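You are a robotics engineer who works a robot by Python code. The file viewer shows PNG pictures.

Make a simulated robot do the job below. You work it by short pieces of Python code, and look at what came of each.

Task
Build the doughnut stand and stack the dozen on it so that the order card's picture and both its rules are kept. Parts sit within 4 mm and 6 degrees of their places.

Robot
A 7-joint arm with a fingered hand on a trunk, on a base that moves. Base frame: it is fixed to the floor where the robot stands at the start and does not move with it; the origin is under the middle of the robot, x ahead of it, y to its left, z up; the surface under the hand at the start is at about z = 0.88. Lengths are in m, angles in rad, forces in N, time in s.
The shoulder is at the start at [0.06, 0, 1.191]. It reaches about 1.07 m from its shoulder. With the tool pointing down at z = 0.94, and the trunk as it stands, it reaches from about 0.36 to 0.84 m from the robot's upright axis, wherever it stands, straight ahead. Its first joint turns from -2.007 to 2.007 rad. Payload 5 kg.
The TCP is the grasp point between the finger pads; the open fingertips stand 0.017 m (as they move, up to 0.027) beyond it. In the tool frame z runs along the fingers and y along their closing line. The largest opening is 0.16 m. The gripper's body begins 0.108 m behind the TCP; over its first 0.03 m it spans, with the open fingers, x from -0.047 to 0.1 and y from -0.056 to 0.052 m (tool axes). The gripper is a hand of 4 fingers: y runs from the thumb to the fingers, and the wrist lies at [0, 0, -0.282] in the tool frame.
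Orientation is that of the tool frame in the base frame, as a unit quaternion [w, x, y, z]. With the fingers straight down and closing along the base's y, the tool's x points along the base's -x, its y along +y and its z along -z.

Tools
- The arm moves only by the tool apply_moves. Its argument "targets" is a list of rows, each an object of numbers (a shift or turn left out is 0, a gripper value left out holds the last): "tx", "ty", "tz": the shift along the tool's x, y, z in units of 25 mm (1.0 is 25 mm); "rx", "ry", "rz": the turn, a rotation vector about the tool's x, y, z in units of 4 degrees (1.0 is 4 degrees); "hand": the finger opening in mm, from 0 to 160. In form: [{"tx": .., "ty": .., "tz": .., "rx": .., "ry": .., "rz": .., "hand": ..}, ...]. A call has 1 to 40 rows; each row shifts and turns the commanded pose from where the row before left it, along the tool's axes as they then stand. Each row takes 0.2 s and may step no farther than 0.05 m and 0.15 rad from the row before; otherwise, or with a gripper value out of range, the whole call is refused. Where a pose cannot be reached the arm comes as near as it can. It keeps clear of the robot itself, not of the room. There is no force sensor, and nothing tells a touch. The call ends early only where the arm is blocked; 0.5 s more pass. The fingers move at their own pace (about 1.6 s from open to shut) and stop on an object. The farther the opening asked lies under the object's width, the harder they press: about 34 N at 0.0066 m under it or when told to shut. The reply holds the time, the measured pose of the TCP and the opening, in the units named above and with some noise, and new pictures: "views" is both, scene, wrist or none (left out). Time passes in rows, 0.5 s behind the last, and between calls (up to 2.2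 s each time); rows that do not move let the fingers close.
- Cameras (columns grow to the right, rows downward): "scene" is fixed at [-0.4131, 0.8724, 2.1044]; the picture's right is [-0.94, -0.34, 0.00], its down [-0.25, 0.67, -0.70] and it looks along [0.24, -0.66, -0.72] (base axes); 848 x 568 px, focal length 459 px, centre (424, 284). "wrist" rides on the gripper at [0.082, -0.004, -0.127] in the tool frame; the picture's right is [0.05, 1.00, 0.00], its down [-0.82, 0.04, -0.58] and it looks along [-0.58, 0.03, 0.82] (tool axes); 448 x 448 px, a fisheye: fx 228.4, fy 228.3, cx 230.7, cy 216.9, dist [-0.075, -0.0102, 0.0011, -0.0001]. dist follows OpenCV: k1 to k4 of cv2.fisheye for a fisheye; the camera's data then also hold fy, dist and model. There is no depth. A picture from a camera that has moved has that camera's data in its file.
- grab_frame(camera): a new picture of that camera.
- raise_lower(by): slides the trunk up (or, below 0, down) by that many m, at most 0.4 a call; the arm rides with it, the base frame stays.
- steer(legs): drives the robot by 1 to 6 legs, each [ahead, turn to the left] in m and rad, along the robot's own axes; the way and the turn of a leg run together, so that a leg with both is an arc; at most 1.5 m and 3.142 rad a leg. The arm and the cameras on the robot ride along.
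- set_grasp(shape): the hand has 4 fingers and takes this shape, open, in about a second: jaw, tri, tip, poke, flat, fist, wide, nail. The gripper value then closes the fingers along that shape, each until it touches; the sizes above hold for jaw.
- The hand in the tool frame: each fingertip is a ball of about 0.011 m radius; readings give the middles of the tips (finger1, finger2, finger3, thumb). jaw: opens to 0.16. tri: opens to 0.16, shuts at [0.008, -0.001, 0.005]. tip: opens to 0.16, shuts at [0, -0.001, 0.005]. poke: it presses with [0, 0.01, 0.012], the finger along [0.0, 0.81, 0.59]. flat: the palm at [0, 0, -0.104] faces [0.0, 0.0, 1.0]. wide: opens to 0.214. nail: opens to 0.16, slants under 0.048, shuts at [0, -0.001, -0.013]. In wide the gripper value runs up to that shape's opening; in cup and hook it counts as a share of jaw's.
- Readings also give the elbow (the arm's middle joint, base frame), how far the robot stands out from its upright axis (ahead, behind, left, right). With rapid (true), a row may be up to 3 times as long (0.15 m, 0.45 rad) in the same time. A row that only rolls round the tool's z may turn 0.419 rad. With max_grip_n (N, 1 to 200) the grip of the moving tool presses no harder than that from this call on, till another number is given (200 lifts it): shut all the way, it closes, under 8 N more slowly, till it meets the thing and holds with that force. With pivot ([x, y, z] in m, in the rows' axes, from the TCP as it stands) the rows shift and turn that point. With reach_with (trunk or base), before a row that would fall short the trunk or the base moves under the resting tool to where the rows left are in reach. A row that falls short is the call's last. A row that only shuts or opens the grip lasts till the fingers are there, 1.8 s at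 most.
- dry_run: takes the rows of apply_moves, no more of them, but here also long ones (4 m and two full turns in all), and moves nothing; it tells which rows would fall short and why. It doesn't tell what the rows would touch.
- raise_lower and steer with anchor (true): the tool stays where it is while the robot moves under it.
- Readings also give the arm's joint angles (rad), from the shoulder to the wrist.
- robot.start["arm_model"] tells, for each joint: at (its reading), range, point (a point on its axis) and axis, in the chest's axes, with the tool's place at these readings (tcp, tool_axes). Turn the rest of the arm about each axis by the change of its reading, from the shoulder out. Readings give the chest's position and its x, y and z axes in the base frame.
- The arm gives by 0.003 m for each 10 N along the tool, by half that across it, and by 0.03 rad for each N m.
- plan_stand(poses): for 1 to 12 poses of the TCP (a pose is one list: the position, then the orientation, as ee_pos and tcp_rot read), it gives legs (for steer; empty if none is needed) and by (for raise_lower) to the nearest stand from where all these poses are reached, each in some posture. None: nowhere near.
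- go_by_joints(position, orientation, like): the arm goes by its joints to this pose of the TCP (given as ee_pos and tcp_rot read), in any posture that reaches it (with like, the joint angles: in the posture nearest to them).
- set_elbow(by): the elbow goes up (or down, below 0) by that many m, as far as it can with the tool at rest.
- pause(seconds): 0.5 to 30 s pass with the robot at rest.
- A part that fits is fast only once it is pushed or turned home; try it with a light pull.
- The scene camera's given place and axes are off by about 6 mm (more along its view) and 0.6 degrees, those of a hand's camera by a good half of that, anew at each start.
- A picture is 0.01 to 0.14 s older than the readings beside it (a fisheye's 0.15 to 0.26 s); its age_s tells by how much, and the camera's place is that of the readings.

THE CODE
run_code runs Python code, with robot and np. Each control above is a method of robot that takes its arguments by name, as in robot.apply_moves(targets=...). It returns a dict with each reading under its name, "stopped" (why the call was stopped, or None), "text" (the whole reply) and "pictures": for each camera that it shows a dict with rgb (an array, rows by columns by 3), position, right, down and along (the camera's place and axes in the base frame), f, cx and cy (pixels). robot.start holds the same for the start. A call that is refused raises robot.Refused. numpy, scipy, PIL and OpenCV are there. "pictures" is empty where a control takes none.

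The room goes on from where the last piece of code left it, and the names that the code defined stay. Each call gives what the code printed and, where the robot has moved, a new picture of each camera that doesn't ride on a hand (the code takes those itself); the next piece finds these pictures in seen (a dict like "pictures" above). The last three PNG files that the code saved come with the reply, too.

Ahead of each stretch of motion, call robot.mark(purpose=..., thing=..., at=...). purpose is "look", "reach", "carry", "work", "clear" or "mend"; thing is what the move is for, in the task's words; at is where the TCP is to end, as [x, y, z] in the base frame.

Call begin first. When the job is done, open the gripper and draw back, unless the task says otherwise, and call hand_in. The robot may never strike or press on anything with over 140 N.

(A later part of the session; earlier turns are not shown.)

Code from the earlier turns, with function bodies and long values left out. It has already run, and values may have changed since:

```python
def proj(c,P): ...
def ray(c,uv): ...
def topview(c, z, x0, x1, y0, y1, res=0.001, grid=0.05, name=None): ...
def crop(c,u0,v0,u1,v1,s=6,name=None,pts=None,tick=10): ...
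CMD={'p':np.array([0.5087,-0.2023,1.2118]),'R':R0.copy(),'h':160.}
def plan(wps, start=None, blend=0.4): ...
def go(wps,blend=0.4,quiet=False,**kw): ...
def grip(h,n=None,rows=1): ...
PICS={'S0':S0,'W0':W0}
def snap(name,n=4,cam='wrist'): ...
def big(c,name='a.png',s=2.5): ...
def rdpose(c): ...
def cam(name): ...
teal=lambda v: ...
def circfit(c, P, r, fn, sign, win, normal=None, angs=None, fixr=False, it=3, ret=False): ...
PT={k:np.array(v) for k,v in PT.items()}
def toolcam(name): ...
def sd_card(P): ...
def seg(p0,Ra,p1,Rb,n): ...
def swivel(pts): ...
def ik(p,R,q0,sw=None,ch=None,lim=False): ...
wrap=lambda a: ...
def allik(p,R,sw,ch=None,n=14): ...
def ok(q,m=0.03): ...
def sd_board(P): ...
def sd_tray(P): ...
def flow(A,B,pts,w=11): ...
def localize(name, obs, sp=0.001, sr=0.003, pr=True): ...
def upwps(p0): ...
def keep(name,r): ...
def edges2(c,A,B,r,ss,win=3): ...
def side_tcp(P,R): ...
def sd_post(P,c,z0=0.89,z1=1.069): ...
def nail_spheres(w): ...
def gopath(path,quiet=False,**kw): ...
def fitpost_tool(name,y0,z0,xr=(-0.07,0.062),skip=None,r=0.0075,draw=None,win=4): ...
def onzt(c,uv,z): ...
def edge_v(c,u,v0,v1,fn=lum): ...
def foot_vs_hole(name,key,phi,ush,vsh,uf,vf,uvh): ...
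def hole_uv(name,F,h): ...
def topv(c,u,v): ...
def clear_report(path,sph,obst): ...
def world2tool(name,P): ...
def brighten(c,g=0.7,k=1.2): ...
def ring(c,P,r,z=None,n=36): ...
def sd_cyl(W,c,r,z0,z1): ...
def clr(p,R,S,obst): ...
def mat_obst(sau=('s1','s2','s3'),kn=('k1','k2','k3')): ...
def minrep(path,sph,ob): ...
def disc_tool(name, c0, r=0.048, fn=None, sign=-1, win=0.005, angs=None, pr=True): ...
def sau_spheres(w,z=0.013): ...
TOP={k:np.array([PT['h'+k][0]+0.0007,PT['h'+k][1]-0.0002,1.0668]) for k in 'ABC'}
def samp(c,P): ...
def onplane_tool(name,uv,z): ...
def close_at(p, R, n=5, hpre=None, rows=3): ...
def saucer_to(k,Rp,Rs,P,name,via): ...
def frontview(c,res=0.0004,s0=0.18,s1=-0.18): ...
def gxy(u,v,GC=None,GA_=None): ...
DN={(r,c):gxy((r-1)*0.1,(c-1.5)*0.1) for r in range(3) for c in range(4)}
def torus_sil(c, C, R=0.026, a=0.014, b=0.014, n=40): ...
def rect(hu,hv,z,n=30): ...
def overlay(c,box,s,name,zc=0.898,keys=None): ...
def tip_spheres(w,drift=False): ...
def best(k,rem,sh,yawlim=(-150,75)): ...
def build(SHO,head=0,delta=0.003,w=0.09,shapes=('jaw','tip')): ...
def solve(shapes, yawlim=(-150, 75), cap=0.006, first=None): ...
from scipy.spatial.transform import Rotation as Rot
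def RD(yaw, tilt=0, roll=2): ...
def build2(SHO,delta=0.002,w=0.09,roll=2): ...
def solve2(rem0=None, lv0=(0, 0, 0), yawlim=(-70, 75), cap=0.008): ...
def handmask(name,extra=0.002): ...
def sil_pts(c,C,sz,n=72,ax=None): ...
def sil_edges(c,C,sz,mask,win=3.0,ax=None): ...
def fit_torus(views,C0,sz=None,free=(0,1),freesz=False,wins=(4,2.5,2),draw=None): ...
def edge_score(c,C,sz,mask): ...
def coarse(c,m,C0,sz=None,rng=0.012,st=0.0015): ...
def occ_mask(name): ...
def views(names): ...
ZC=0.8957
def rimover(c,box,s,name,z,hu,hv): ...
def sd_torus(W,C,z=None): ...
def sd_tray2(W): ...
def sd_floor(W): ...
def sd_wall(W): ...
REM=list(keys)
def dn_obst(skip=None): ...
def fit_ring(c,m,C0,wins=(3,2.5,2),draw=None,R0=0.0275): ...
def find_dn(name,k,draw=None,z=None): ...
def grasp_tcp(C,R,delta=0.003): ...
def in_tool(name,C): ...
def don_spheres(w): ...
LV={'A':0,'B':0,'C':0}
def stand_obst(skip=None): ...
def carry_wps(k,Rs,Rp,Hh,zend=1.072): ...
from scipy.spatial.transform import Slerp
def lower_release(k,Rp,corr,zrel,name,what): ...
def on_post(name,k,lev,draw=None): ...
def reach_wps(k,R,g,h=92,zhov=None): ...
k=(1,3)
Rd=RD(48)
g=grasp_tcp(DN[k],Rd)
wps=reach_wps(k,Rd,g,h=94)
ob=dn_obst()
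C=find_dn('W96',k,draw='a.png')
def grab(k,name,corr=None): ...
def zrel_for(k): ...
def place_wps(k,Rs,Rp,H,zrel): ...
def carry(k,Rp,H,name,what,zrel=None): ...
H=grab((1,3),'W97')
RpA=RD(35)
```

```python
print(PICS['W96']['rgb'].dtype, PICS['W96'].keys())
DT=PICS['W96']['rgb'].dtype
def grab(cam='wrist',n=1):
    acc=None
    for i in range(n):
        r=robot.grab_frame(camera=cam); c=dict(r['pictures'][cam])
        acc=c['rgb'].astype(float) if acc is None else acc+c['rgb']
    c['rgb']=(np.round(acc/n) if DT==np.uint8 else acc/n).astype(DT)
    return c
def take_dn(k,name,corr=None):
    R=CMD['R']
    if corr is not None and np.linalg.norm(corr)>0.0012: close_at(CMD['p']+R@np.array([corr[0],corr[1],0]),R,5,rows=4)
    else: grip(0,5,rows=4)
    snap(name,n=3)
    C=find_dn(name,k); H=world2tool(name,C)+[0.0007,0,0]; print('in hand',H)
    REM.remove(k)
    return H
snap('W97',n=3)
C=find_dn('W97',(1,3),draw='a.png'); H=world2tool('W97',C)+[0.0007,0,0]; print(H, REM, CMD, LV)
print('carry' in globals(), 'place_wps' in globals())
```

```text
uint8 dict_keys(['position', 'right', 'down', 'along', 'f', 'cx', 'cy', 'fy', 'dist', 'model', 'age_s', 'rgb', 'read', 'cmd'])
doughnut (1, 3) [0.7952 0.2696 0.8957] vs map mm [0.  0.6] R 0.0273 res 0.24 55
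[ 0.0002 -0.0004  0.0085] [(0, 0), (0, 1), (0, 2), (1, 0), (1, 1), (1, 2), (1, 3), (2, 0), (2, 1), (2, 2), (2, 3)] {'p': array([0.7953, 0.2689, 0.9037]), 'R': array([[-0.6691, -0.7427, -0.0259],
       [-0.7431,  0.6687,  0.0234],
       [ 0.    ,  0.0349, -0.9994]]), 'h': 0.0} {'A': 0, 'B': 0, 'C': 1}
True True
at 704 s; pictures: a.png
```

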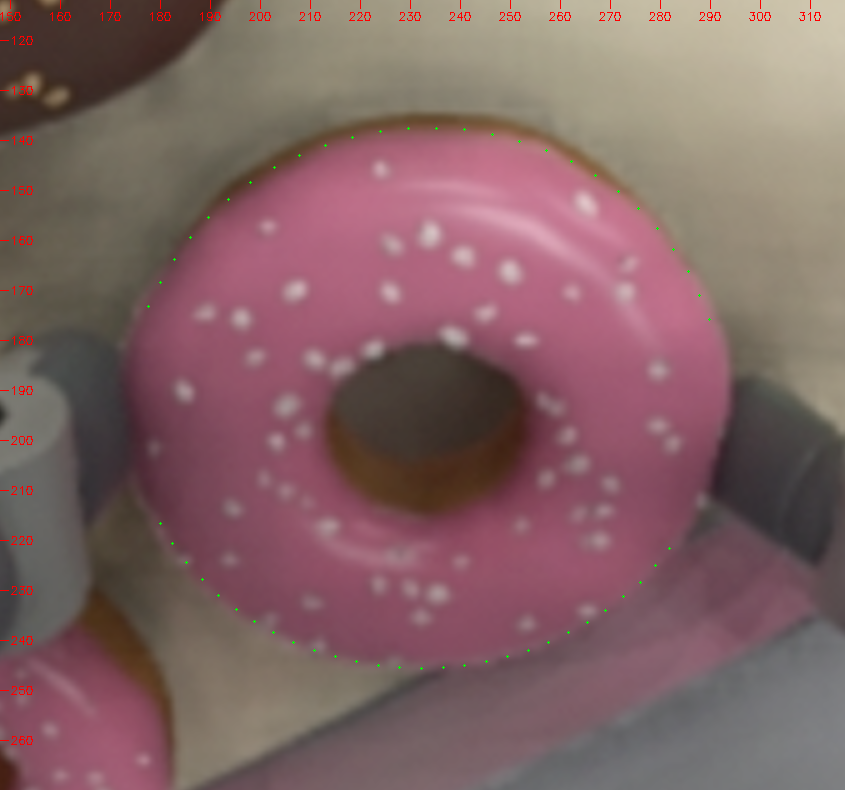

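```python
def held_dn(name,k,draw=None):
    c=cam(name); m=handmask(name); m[:165,:]=1
    C0=coarse(c,handmask(name),[*DN[k],ZC],sz=[0.028,0.0135,0.0138],rng=0.006)
    C,sz,e,n=fit_torus([(c,m)],C0,sz=[0.0278,0.0135,0.0138],wins=(3,2.5,2),draw=draw)
    H=world2tool(name,C)+[0.0005,0,0]; print('in hand',np.round(H*1000,1),'res',round(e,2),n); return H
def take_dn(k,name,corr=None):
    R=CMD['R']
    if corr is not None and np.linalg.norm(corr)>0.0012: close_at(CMD['p']+R@np.array([corr[0],corr[1],0]),R,5,rows=4)
    else: grip(0,5,rows=4)
    snap(name,n=3)
    H=held_dn(name,k); REM.remove(k)
    return H
held_dn('W96',(1,3)); held_dn('W92',(0,3))
H=held_dn('W97',(1,3)); REM.remove((1,3))
RpA=RD(35)
carry('A',RpA,H,'W98','pink doughnut to post A')
```

```text
in hand [-0.2  1.6  7.8] res 0.24 45
in hand [-0.5 -1.5  8. ] res 0.29 28
in hand [ 0.5 -0.7  8.5] res 0.26 33
28 rows; {'pA': (3, 19), 'tray': (14, 0), 'pB': (15, 26), 'd23': (19, 0), 'd12': (21, 0), 'sauA': (23, 26), 'd22': (33, 0)}
t 710.2 stopped None pos [ 0.4794 -0.0348  0.9718] err mm [-0.6 -0.8  0.8] rot mrad [4.7 0.9 2.9] w 0.0727
  q [0.595, 0.227, 0.501, 2.372, -0.314, 0.696, -2.358] elbow [0.2399, -0.0505, 1.5605] chest [0.067, 0.0008, 1.1917]
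  tips [[0.0303, 0.0998, 0.0026], [0.001, 0.0453, 0.0059], [-0.03, 0.0999, 0.0021], [0.0001, -0.0497, 0.0043]]
at 710 s; pictures: scene, a.png
```

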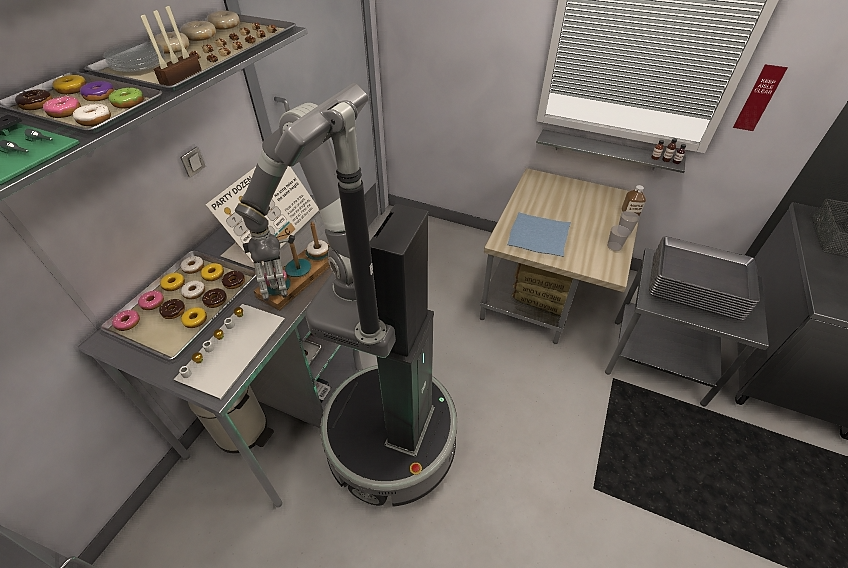

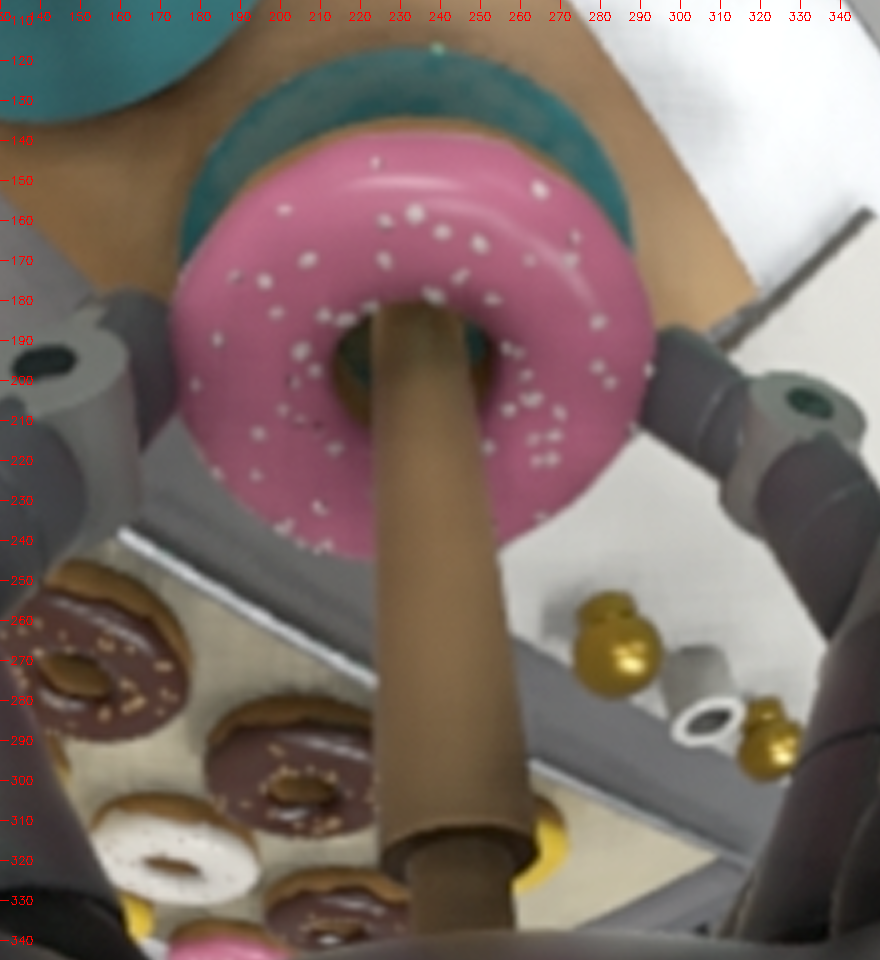

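```python
for n_ in ('let_go','fetch_dn','seat'): print(n_, n_ in globals())
def seat(name,k,draw=None):
    c=cam(name); m=handmask(name); m[150:,212:262]=1
    z=0.9245+0.0138+0.028*(LV[k]-1)
    C0=coarse(c,m,[*PT['h'+k][:2],z],sz=[0.028,0.0135,0.0138],rng=0.006)
    C,sz,e,n=fit_torus([(c,m)],C0,sz=[0.0278,0.0135,0.0138],free=(0,1,2),wins=(3,2.5,2),draw=draw)
    C2=fit_torus([(c,m)],C0,sz=[0.0278,0.0135,0.0138],wins=(3,2.5,2))[0]
    print('on post',k,'level',LV[k],'z',round(C[2],4),'expected',round(z,4),'off axis mm',np.round((C[:2]-PT['h'+k][:2])*1000,1),np.round((C2[:2]-PT['h'+k][:2])*1000,1),'res',round(e,2),n); return C
def let_go(k,name,what):
    p1=CMD['p'].copy(); R=CMD['R']
    robot.mark(purpose='clear',thing=what,at=p1.tolist())
    go([dict(p=p1,R=R,h=92,t=0.2),dict(p=p1,R=R,h=92,t=0.2)],blend=0.0,quiet=True)
    snap(name,n=3); LV[k]+=1
    seat(name,k); crop(brighten(PICS[name],0.8,1.05),130,105,350,345,s=3,name='c.png')
def fetch_dn(k,R,name,what,h=94,zhov=None,delta=0.003):
    g=grasp_tcp(DN[k],R,delta); wps=reach_wps(k,R,g,h=h,zhov=zhov)
    ob=dn_obst(); ob.update(stand_obst())
    minrep(plan(wps),tip_spheres,ob)
    robot.mark(purpose='reach',thing=what,at=g.tolist())
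    go(wps); snap(name,n=3); big(PICS[name],'b.png',2)
    if zhov is None: return held_dn(name,k)
for kk in [(1,2),(2,2),(2,3)]:
    for n in ('W96','W97'): find_dn(n,kk)
let_go('A','W99','pink doughnut on post A')
```

```text
let_go False
fetch_dn False
seat False
doughnut (1, 2) [0.7872 0.1687 0.8957] vs map mm [0.7 0.2] R 0.0277 res 0.22 72
doughnut (1, 2) [0.7863 0.1686 0.8957] vs map mm [-0.2  0.1] R 0.0276 res 0.24 72
doughnut (2, 2) [0.887  0.1622 0.8957] vs map mm [1.3 1. ] R 0.0287 res 0.23 62
doughnut (2, 2) [0.886  0.162  0.8957] vs map mm [0.2 0.7] R 0.0286 res 0.27 63
doughnut (2, 3) [0.9022 0.2631 0.8957] vs map mm [ 3.1 -0.3] R 0.0312 res 0.23 25
doughnut (2, 3) [0.9011 0.2632 0.8957] vs map mm [ 2.  -0.2] R 0.0307 res 0.18 22
on post A level 1 z 0.9413 expected 0.9383 off axis mm [ 0.3 -0.8] [ 1.1 -0.5] res 0.25 58
at 712 s; pictures: scene, c.png
```

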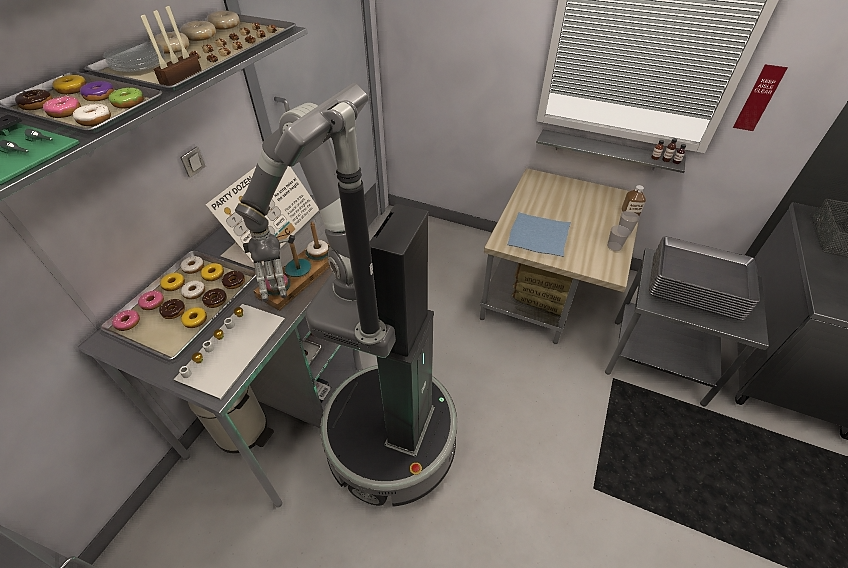

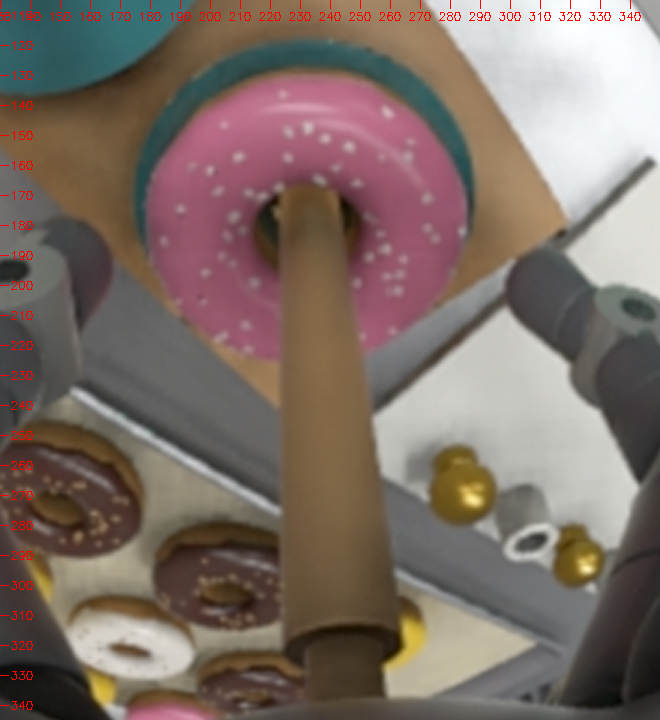

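```python
DN[1,2]=np.array([0.7867,0.1686]); DN[2,2]=np.array([0.8860,0.1618]); DN[2,3]=np.array([0.898,0.2633])
Hn=fetch_dn((1,2),RD(36),'W100','chocolate doughnut')
```

```text
20 rows; {'floor': (3, 18), 'd12': (7, 18), 'd11': (15, 18), 'stA': (15, 0), 'pA': (20, 0), 'pB': (23, 0), 'd22': (24, 18)}
t 716.0 stopped None pos [0.7876 0.1691 0.905 ] err mm [0.8 0.6 1.3] rot mrad [-0.2 -3.   2.5] w 0.0931
  q [0.017, 1.011, 0.45, 1.223, -0.735, 1.183, -2.059] elbow [0.4745, 0.0113, 1.3693] chest [0.067, 0.0009, 1.1917]
  tips [[0.0309, 0.124, -0.0148], [-0.0001, 0.0572, 0.0054], [-0.0298, 0.1232, -0.0125], [-0.0005, -0.0584, 0.0037]]
in hand [0.6 1.2 9.3] res 0.24 45
at 716 s; pictures: scene, b.png
```

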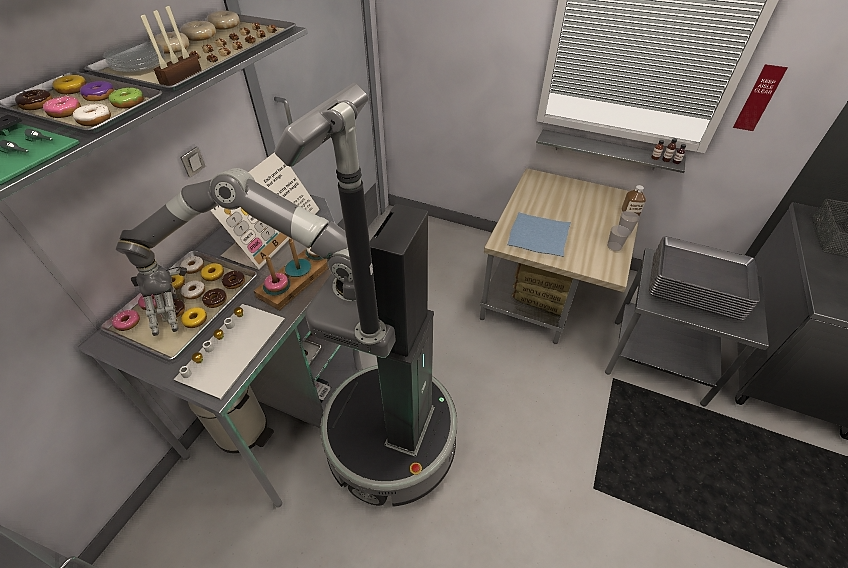

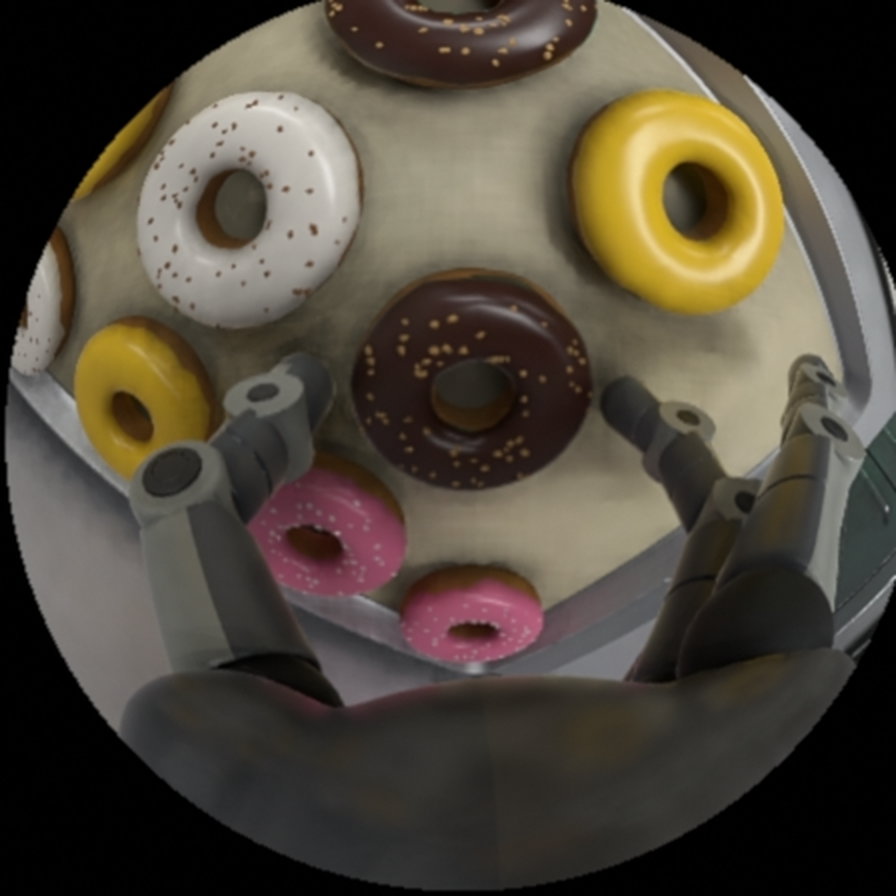

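```python
H=take_dn((1,2),'W101')
RpB=RD(30)
carry('B',RpB,H,'W102','chocolate doughnut to post B')
```

```text
t 718.1 stopped None pos [0.7877 0.1691 0.9049] err mm [0.9 0.6 1.2] rot mrad [-0.2 -3.   2.5] w 0.0733
  q [0.019, 1.011, 0.45, 1.225, -0.735, 1.183, -2.059] elbow [0.4745, 0.0113, 1.3693] chest [0.067, 0.0009, 1.1917]
  tips [[0.03, 0.1023, -0.0002], [0.0, 0.0469, 0.0053], [-0.0306, 0.1083, -0.0014], [-0.0003, -0.0512, 0.0034]]
in hand [ 0.3 -0.4  9.2] res 0.23 34
28 rows; {'pB': (2, 19), 'stA': (10, 26), 'd02': (12, 0), 'd11': (18, 0), 'd22': (19, 0), 'pC': (22, 26), 'sauB': (23, 26)}
t 723.9 stopped None pos [ 0.4562 -0.1403  0.9704] err mm [ 0.7  0.4 -0.6] rot mrad [ 2.5 -0.4 -1.6] w 0.0732
  q [0.791, 0.227, 0.387, 2.361, -0.286, 0.696, -2.595] elbow [0.226, -0.0776, 1.5621] chest [0.067, 0.0009, 1.1921]
  tips [[0.03, 0.101, 0.0024], [-0.0005, 0.0464, 0.0062], [-0.0294, 0.1042, -0.0002], [0.0001, -0.0505, 0.0034]]
at 724 s; pictures: scene, a.png
```

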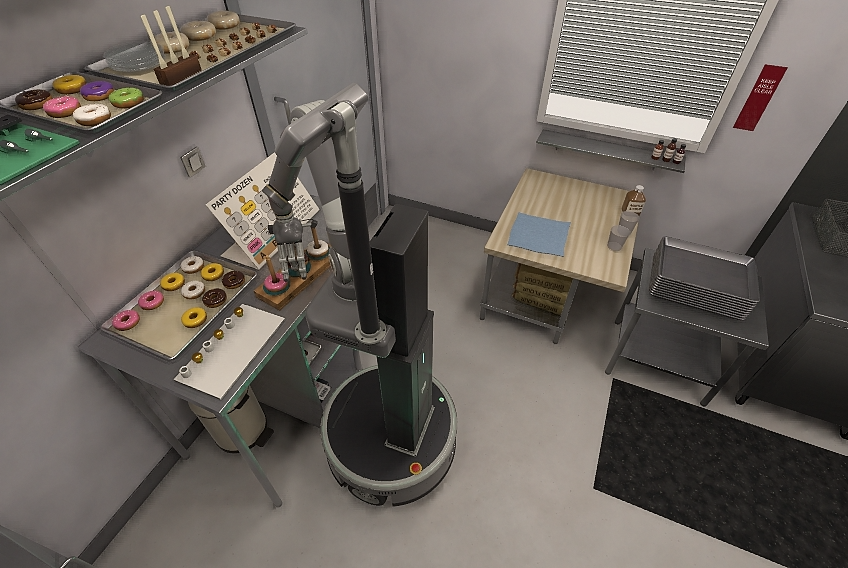

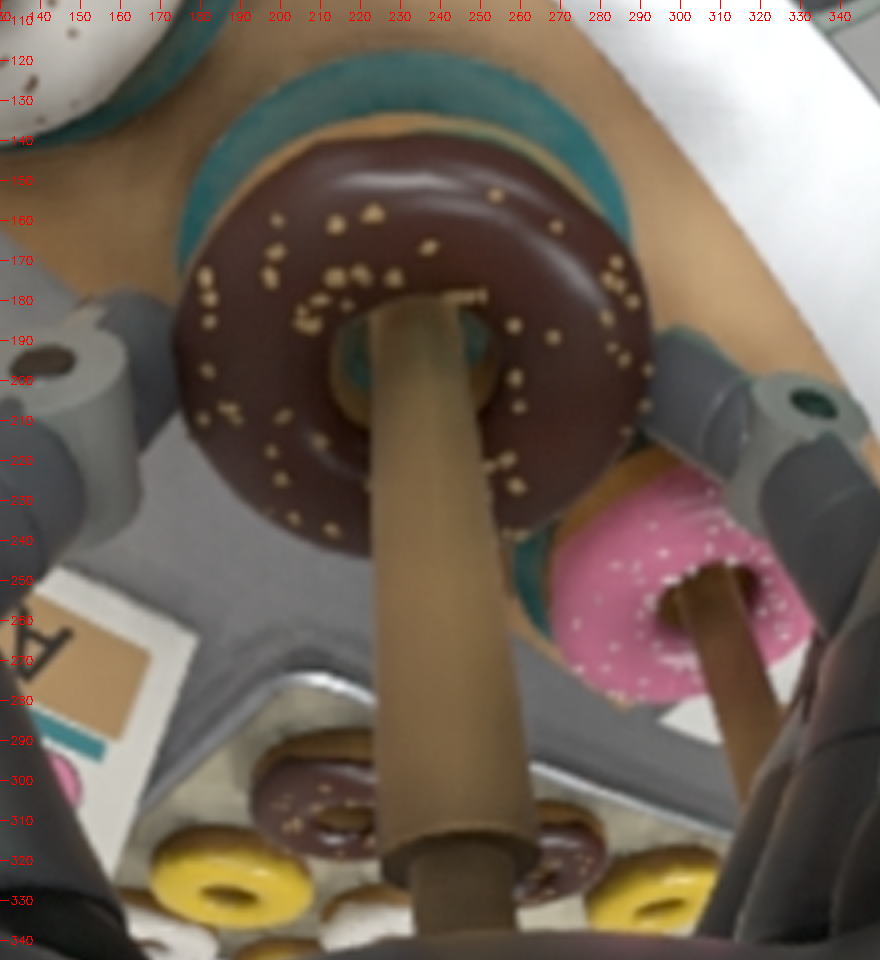

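```python
for kk in [(0,2),(1,1),(2,1),(2,2),(2,3)]:
    for n in ('W100','W101'): find_dn(n,kk)
let_go('B','W103','chocolate doughnut on post B')
Hn=fetch_dn((0,2),RD(33),'W104','yellow doughnut')
```

```text
doughnut (0, 2) [0.684  0.1781 0.8957] vs map mm [-2.7  3.3] R 0.0274 res 0.28 72
doughnut (0, 2) [0.6841 0.1782 0.8957] vs map mm [-2.6  3.4] R 0.0275 res 0.29 72
doughnut (1, 1) [0.7799 0.0667 0.8957] vs map mm [-2.7  1.2] R 0.0282 res 0.27 71
doughnut (1, 1) [0.7802 0.0666 0.8957] vs map mm [-2.4  1. ] R 0.0283 res 0.26 72
doughnut (2, 1) [0.8798 0.0613 0.8957] vs map mm [1.  1.5] R 0.0289 res 0.21 48
doughnut (2, 1) [0.8801 0.0612 0.8957] vs map mm [1.4 1.4] R 0.029 res 0.23 49
doughnut (2, 2) [0.887  0.1611 0.8957] vs map mm [ 1.  -0.7] R 0.0297 res 0.24 36
doughnut (2, 2) [0.8876 0.1607 0.8957] vs map mm [ 1.6 -1.1] R 0.03 res 0.24 33
doughnut (2, 3) [0.8991 0.2658 0.8957] vs map mm [1.1 2.5] R 0.029 res 0.26 72
doughnut (2, 3) [0.8996 0.2659 0.8957] vs map mm [1.6 2.6] R 0.029 res 0.26 72
on post B level 1 z 0.939 expected 0.9383 off axis mm [1. 1.] [1.2 1.1] res 0.31 58
20 rows; {'floor': (3, 18), 'd02': (7, 18), 'tray': (11, 18), 'd01': (11, 18), 'stB': (15, 0), 'cup2': (20, 18), 'pB': (20, 0)}
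t 729.9 stopped None pos [0.6871 0.1743 0.904 ] err mm [ 0.3 -0.4  0.3] rot mrad [ 4.3  1.4 -0.2] w 0.0933
  q [0.079, 0.817, 0.501, 1.644, -0.7, 0.944, -1.789] elbow [0.4322, -0.0061, 1.4297] chest [0.067, 0.0009, 1.192]
  tips [[0.03, 0.1241, -0.0155], [-0.0001, 0.0568, 0.0058], [-0.0301, 0.1255, -0.0153], [-0.0002, -0.0593, 0.0036]]
in hand [0.5 1.2 8.4] res 0.24 45
at 730 s; pictures: scene, c.png, b.png
```

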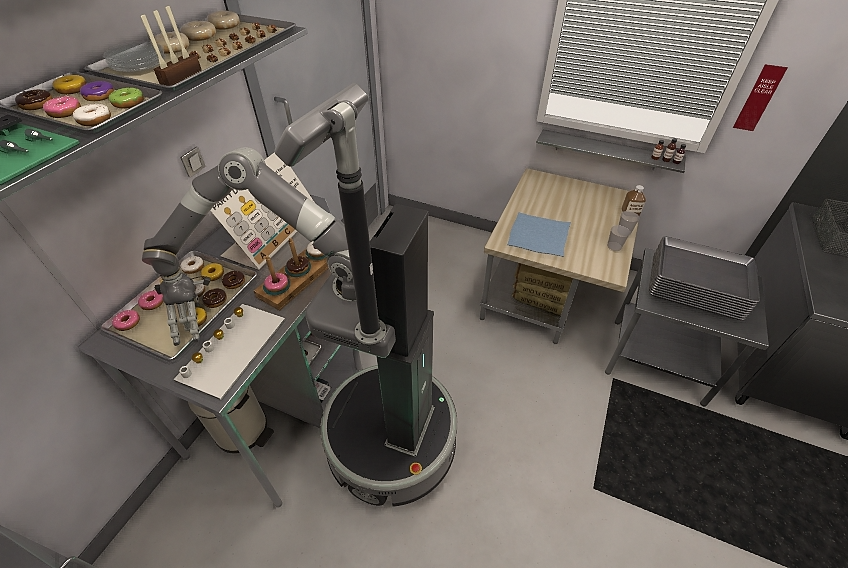

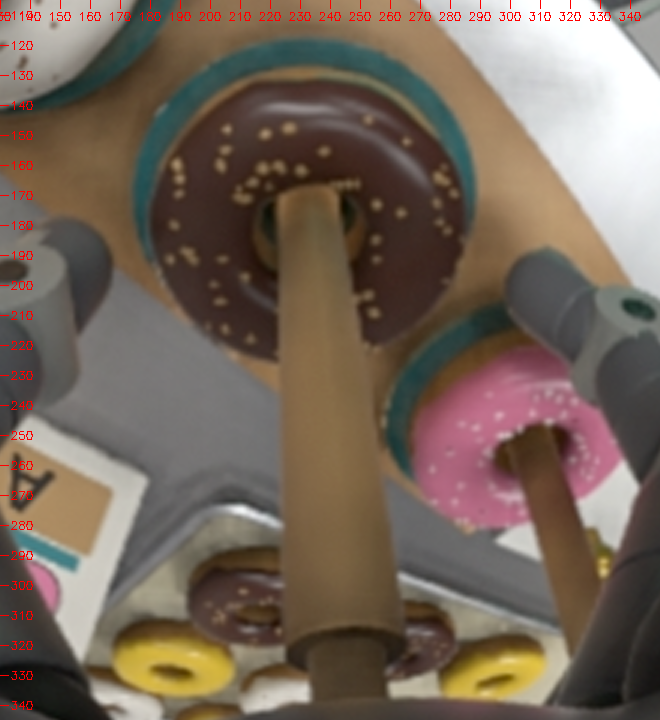

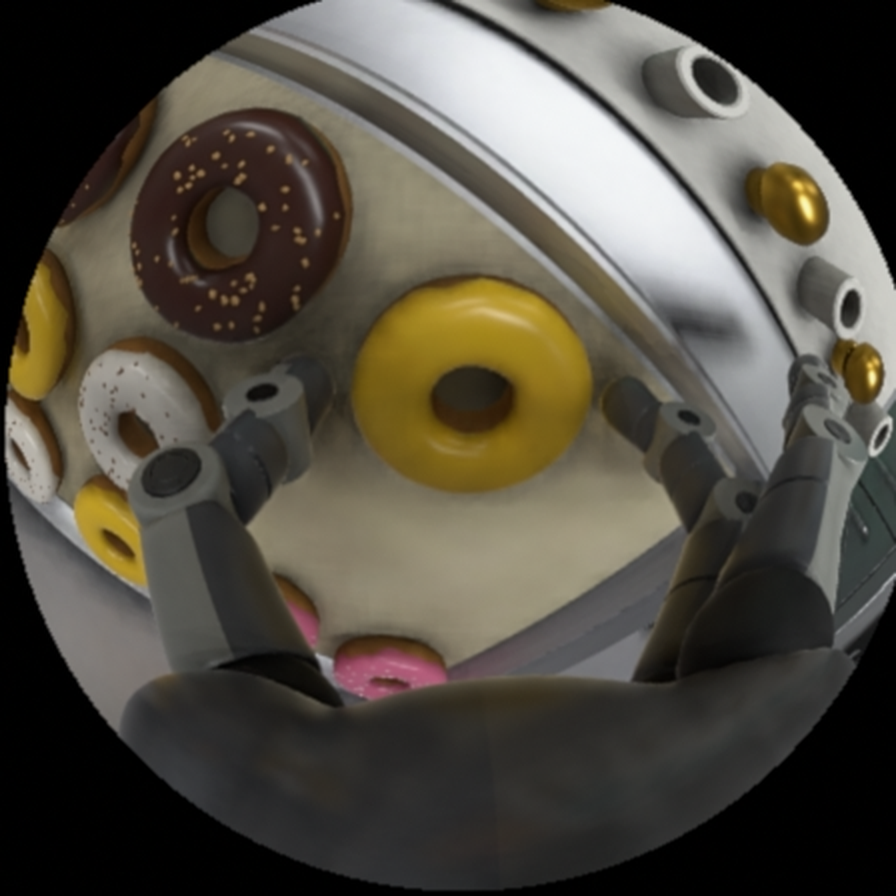

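```python
H=take_dn((0,2),'W105')
RpC=RD(21)
carry('C',RpC,H,'W106','yellow doughnut to post C',zrel=0.979)
```

```text
t 732.0 stopped None pos [0.6872 0.1741 0.904 ] err mm [ 0.4 -0.6  0.3] rot mrad [ 4.3  1.4 -4. ] w 0.0735
  q [0.079, 0.817, 0.501, 1.644, -0.7, 0.944, -1.789] elbow [0.4322, -0.0061, 1.4297] chest [0.067, 0.0009, 1.192]
  tips [[0.03, 0.1031, 0.0016], [-0.0001, 0.0465, 0.0056], [-0.0301, 0.1025, -0.0005], [0.0002, -0.0494, 0.0041]]
in hand [ 0.1 -0.4  8.3] res 0.03 33
29 rows; {'pC': (4, 21), 'pB': (12, 24), 'tray': (13, 0), 'd01': (15, 0), 'stB': (18, 27), 'cup2': (21, 0), 'sauC': (31, 27)}
t 737.9 stopped None pos [ 0.429  -0.2486  0.9786] err mm [-0.9 -0.2 -0.4] rot mrad [ 4.1 -1.6 -0.4] w 0.0733
  q [0.949, 0.269, 0.267, 2.255, -0.279, 0.768, -2.763] elbow [0.2183, -0.109, 1.5523] chest [0.067, 0.0006, 1.1917]
  tips [[0.0301, 0.1008, 0.0016], [-0.0001, 0.0465, 0.0056], [-0.0296, 0.1008, 0.0014], [0.0002, -0.0494, 0.0041]]
at 738 s; pictures: scene, a.png
```

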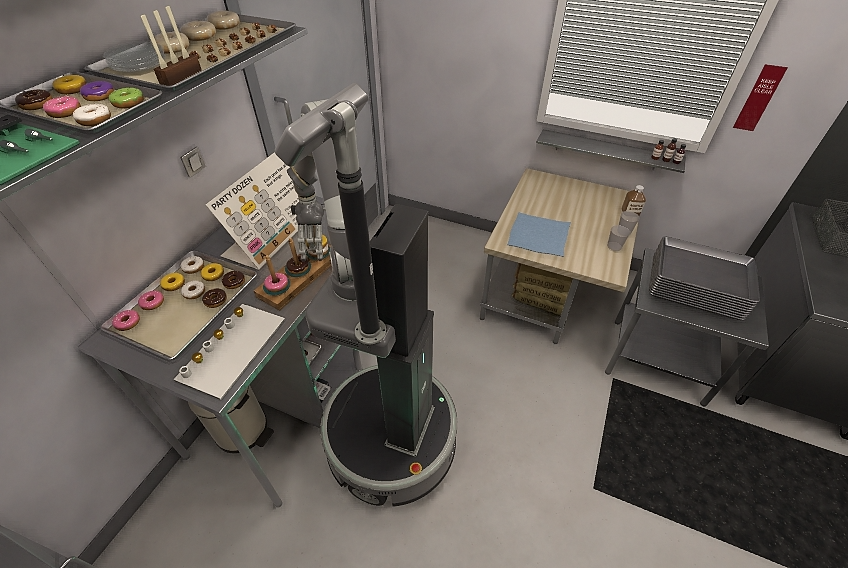

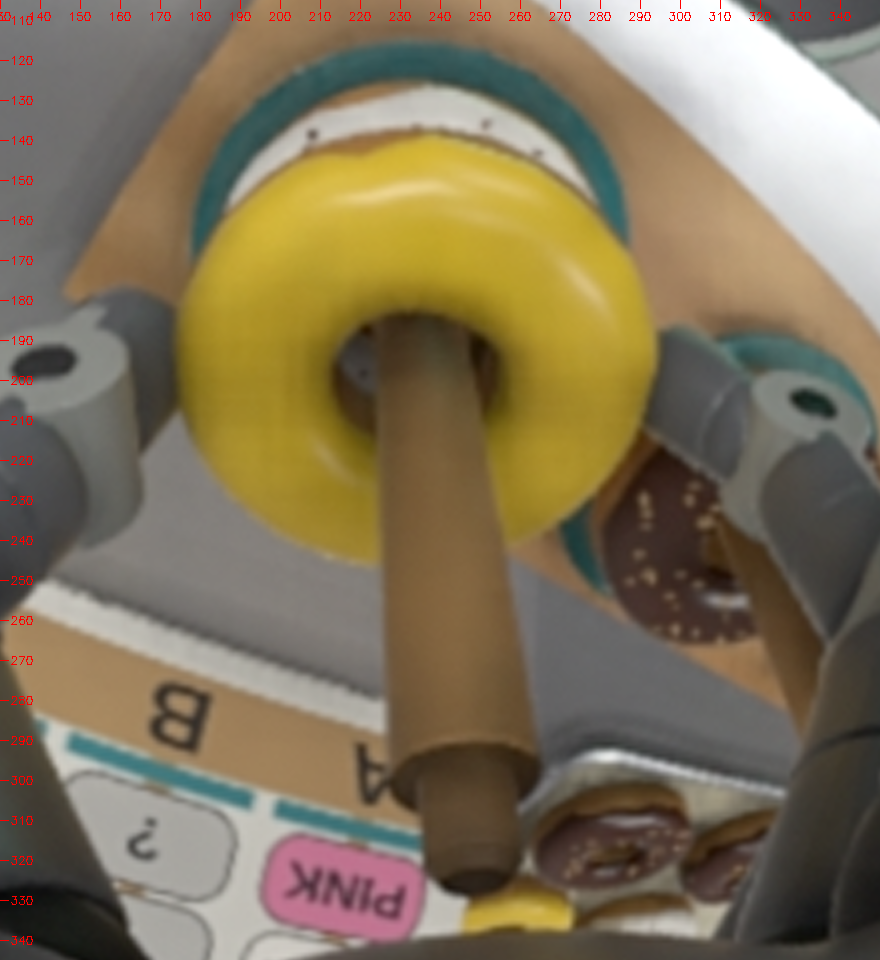

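```python
for kk in [(0,1),(1,1)]:
    for n in ('W104','W105'): C=find_dn(n,kk)
    if kk==(0,1): DN[kk]=C[:2]
let_go('C','W107','yellow doughnut on post C')
ct=toolcam('W106'); 
def tool_fit(name,z0):
    ct=toolcam(name); m=handmask(name); m[150:,212:268]=1; m[:150,:]=1
    # the tool frame has z down: mirror it for the torus fit
    return fit_torus([(ct,m)],[0,0,z0],sz=[0.0278,0.0135,0.0138],free=(0,1,2),wins=(4,2.5,2))[0]
print(tool_fit('W106',0.008),tool_fit('W107',0.011))
Hn=fetch_dn((0,1),RD(31),'W108','chocolate doughnut')
```

```text
doughnut (0, 1) [0.6795 0.0734 0.8957] vs map mm [ 1.4 -2.1] R 0.0279 res 0.28 72
doughnut (0, 1) [0.679  0.0741 0.8957] vs map mm [ 0.9 -1.4] R 0.028 res 0.45 72
doughnut (1, 1) [0.7834 0.063  0.8957] vs map mm [ 0.8 -2.5] R 0.0253 res 0.42 45
doughnut (1, 1) [0.7832 0.0632 0.8957] vs map mm [ 0.6 -2.3] R 0.0254 res 0.4 46
on post C level 2 z 0.967 expected 0.9663 off axis mm [1.  1.6] [1.3 1.6] res 0.22 56
[-0.0015 -0.0004  0.0088] [-0.0022 -0.0001  0.0124]
21 rows; {'floor': (3, 19), 'stC': (4, 0), 'd01': (7, 19), 'd00': (11, 19), 'pB': (12, 0), 'tray': (13, 19), 'cup1': (18, 19)}
t 743.7 stopped None pos [0.6803 0.0735 0.904 ] err mm [ 1.2 -0.4  0.3] rot mrad [ 4.5 -0.  -6.5] w 0.0935
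  q [0.236, 0.752, 0.459, 1.752, -0.632, 0.871, -1.918] elbow [0.413, -0.0496, 1.4518] chest [0.0668, 0.0008, 1.192]
  tips [[0.0298, 0.1251, -0.0149], [0.0002, 0.0569, 0.0064], [-0.0296, 0.1241, -0.014], [-0.0001, -0.0585, 0.0039]]
in hand [0.4 1.8 8.4] res 0.26 43
at 744 s; pictures: scene, c.png, b.png
```

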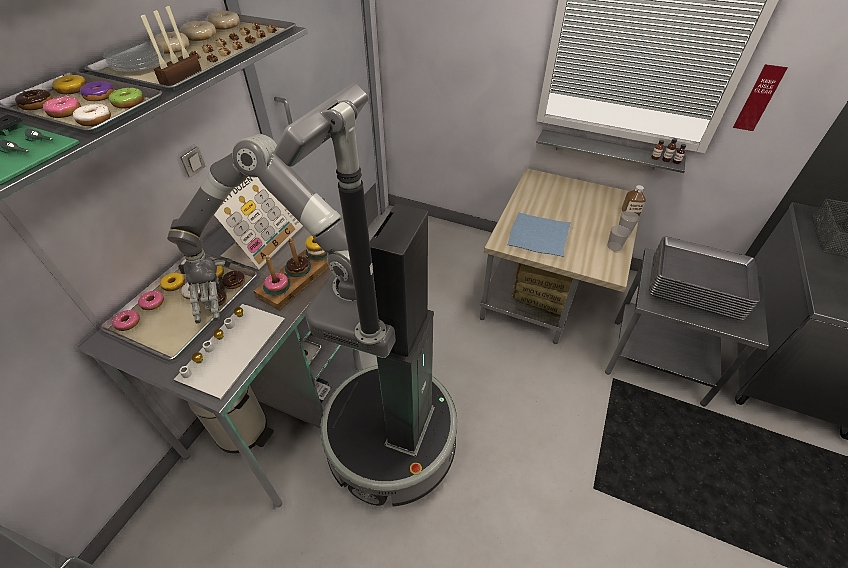

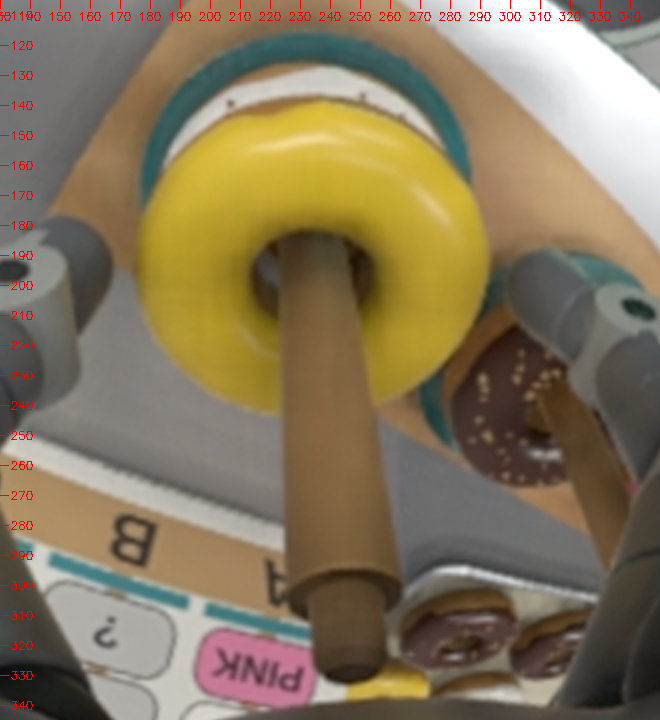

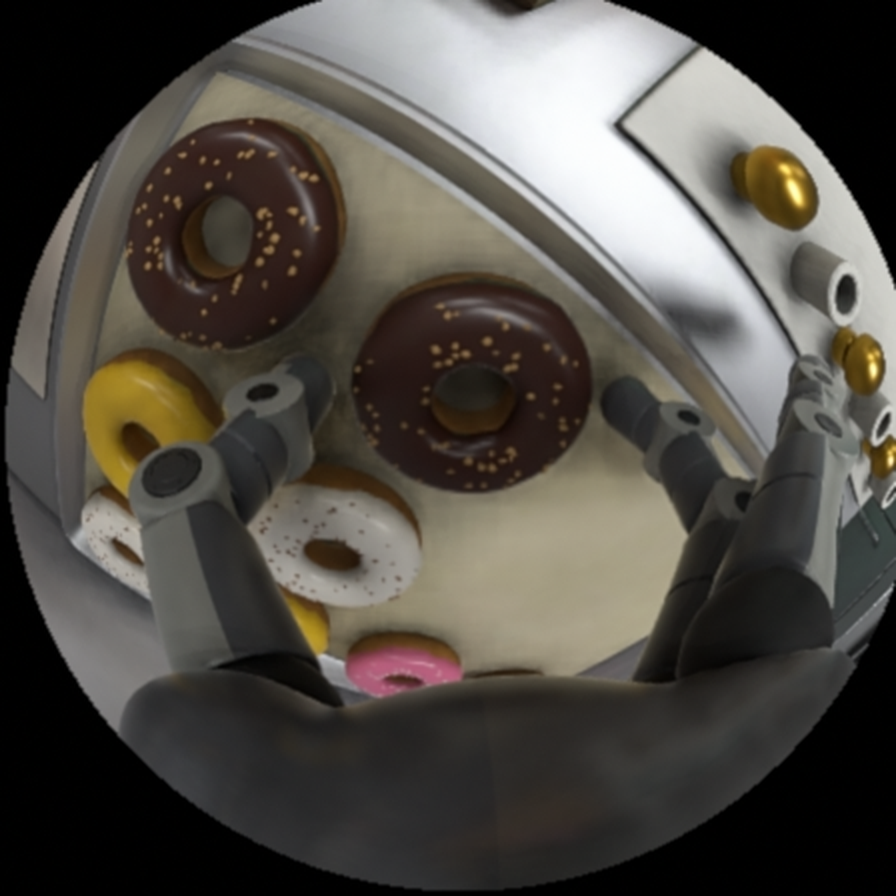

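```python
def post_top_world(n,uv):
    rd=PICS[n]['read']; p,R=rdpose(PICS[n]); ct=toolcam(n); o=np.array(ct['position']); d=np.asarray(ray(ct,uv)).reshape(3)
    ow=p+R@o; dw=R@d; Pw=ow+dw*(1.0548-ow[2])/dw[2]; h=dw[:2]/np.linalg.norm(dw[:2]); return Pw[:2]+0.0075*h
print(post_top_world('W106',(246,290.3)),post_top_world('W107',(245,294)),PT['hC'],TOP['C'])
print(post_top_world('W102',(244.5,312.5)),post_top_world('W103',(245,314)),PT['hB'],TOP['B'])
print(post_top_world('W98',(244,311.5)),post_top_world('W99',(244,313)),PT['hA'],TOP['A'])
for n,k in (('W106','C'),('W107','C'),('W103','B'),('W99','A')):
    c=cam(n); yaw=np.degrees(np.arctan2(PICS[n]['cmd']['R'][1,0],PICS[n]['cmd']['R'][0,0]))
    print(n,circfit(c,np.r_[PT['h'+k][:2],0.9245],0.048,teal,-1,0.004,angs=np.radians(yaw+np.arange(-70,71,5)),fixr=True)[:3])
```

```text
[ 0.4271 -0.2476] [ 0.43   -0.2463] [ 0.4295 -0.2489  0.9152] [ 0.4298 -0.2484  1.0668]
[ 0.4573 -0.1388] [ 0.4585 -0.1375] [ 0.4542 -0.1415  0.9151] [ 0.4565 -0.1402  1.0668]
[ 0.4817 -0.0324] [ 0.4829 -0.0311] [ 0.4786 -0.0343  0.915 ] [ 0.4812 -0.0356  1.0668]
W106 (array([ 0.4312, -0.2408,  0.9245]), 0.048, np.float64(0.00011821026201048329))
W107 (array([ 0.4439, -0.213 ,  0.9245]), 0.048, np.float64(6.827039817432212e-05))
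numpy/_core/fromnumeric.py:3860: RuntimeWarning: Mean of empty slice.
  return _methods._mean(a, axis=axis, dtype=dtype,
numpy/_core/_methods.py:144: RuntimeWarning: invalid value encountered in scalar divide
  ret = ret.dtype.type(ret / rcount)
W103 (array([ 0.4986, -0.0873,  0.9245]), 0.048, np.float64(nan))
W99 (array([ 0.4781, -0.013 ,  0.9245]), 0.048, np.float64(2.386859168081179e-05))
at 744 s; pictures: none, as the robot has not moved
```

```python
TOP['C'][:2]=(0.4293,-0.2474)
H=take_dn((0,1),'W109')
carry('C',RpC,H,'W110','chocolate doughnut to post C',zrel=1.005)
```

```text
t 745.7 stopped None pos [0.6804 0.0735 0.904 ] err mm [ 1.3 -0.4  0.3] rot mrad [ 4.5 -0.  -6.5] w 0.0743
  q [0.236, 0.752, 0.459, 1.752, -0.632, 0.871, -1.918] elbow [0.413, -0.0496, 1.4518] chest [0.067, 0.0009, 1.1919]
  tips [[0.03, 0.1035, 0.0005], [-0.0007, 0.0475, 0.0059], [-0.0301, 0.1026, -0.0003], [0.0001, -0.0514, 0.0041]]
in hand [0.  0.2 8.3] res 0.24 34
27 rows; {'pC': (4, 20), 'tray': (11, 0), 'pB': (12, 23), 'd00': (15, 0), 'cup1': (19, 0), 'd11': (24, 0), 'd10': (35, 0)}
t 751.3 stopped None pos [ 0.4288 -0.2498  1.0048] err mm [-1.  -1.5 -0.2] rot mrad [ 4.4 -3.7  3.5] w 0.0741
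  q [0.92, 0.211, 0.232, 2.239, -0.264, 0.846, -2.824] elbow [0.2051, -0.089, 1.5618] chest [0.0669, 0.0008, 1.192]
  tips [[0.0303, 0.1012, 0.002], [-0.0007, 0.0475, 0.0059], [-0.0297, 0.1004, 0.0009], [0.0001, -0.0514, 0.0041]]
at 751 s; pictures: scene, a.png
```

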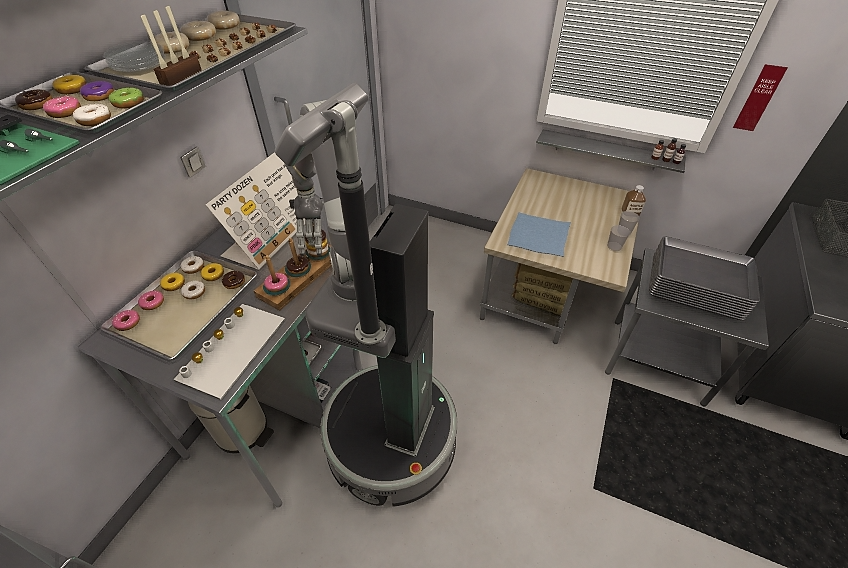

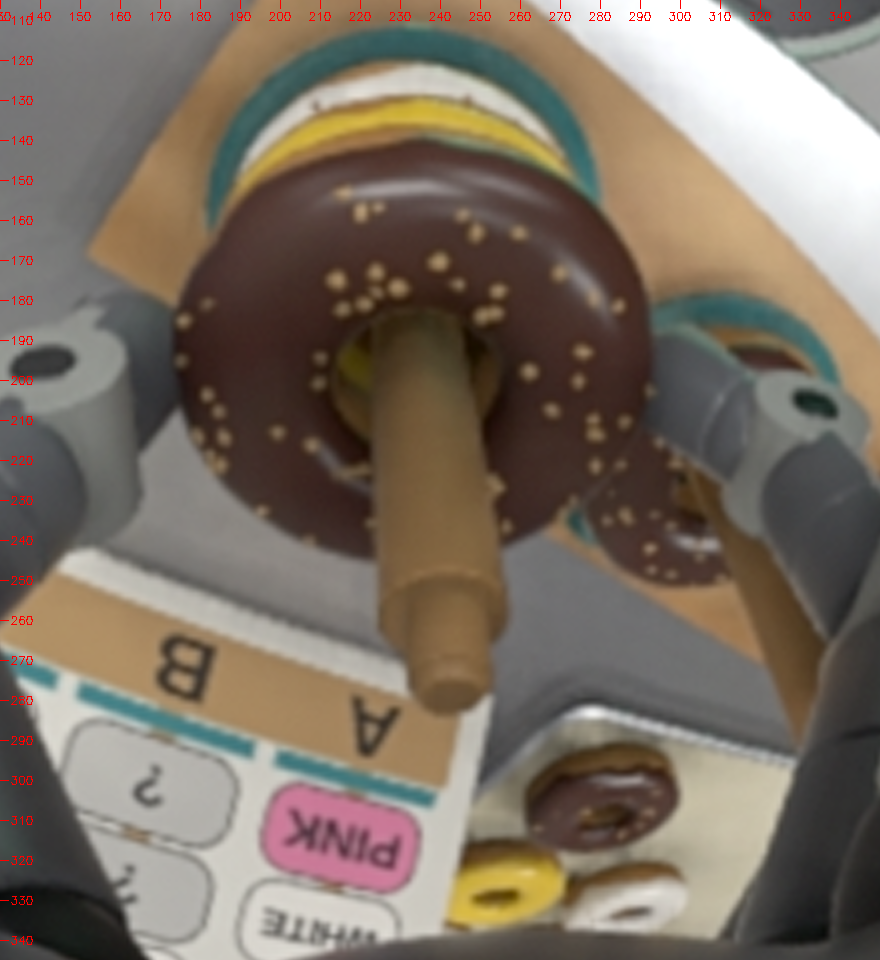

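```python
for kk in [(0,0),(1,1),(1,0)]:
    for n in ('W108','W109'): C=find_dn(n,kk)
let_go('C','W111','chocolate doughnut on post C')
topview(brighten(cam('W96'),0.7,1.2),0.8815,0.84,1.04,0.0,0.45,res=0.0005,name='a.png')
crop(brighten(cam('W96'),0.7,1.2),0,120,240,345,s=4,name='b.png',pts=[proj(cam('W96'),np.r_[gxy(0.172,v),0.8815]) for v in np.arange(-0.1,0.33,0.01)]+[proj(cam('W96'),np.r_[gxy(0.163,v),0.899]) for v in np.arange(-0.1,0.22,0.02)])
```

```text
doughnut (0, 0) [ 0.6728 -0.0282  0.8957] vs map mm [ 3.8 -1.7] R 0.0276 res 0.23 68
doughnut (0, 0) [ 0.673  -0.0277  0.8957] vs map mm [ 4.  -1.3] R 0.0277 res 0.24 65
doughnut (1, 1) [0.7802 0.0654 0.8957] vs map mm [-2.3 -0.2] R 0.03 res 0.17 41
doughnut (1, 1) [0.7805 0.0659 0.8957] vs map mm [-2.1  0.4] R 0.0298 res 0.24 38
doughnut (1, 0) [ 0.7731 -0.0326  0.8957] vs map mm [1.  2.1] R 0.0297 res 0.28 41
doughnut (1, 0) [ 0.7733 -0.0323  0.8957] vs map mm [1.2 2.4] R 0.0296 res 0.22 41
on post C level 3 z 0.9959 expected 0.9943 off axis mm [ 0.  -0.4] [ 0.6 -0.4] res 0.25 51
at 753 s; pictures: scene, c.png, a.png, b.png
```

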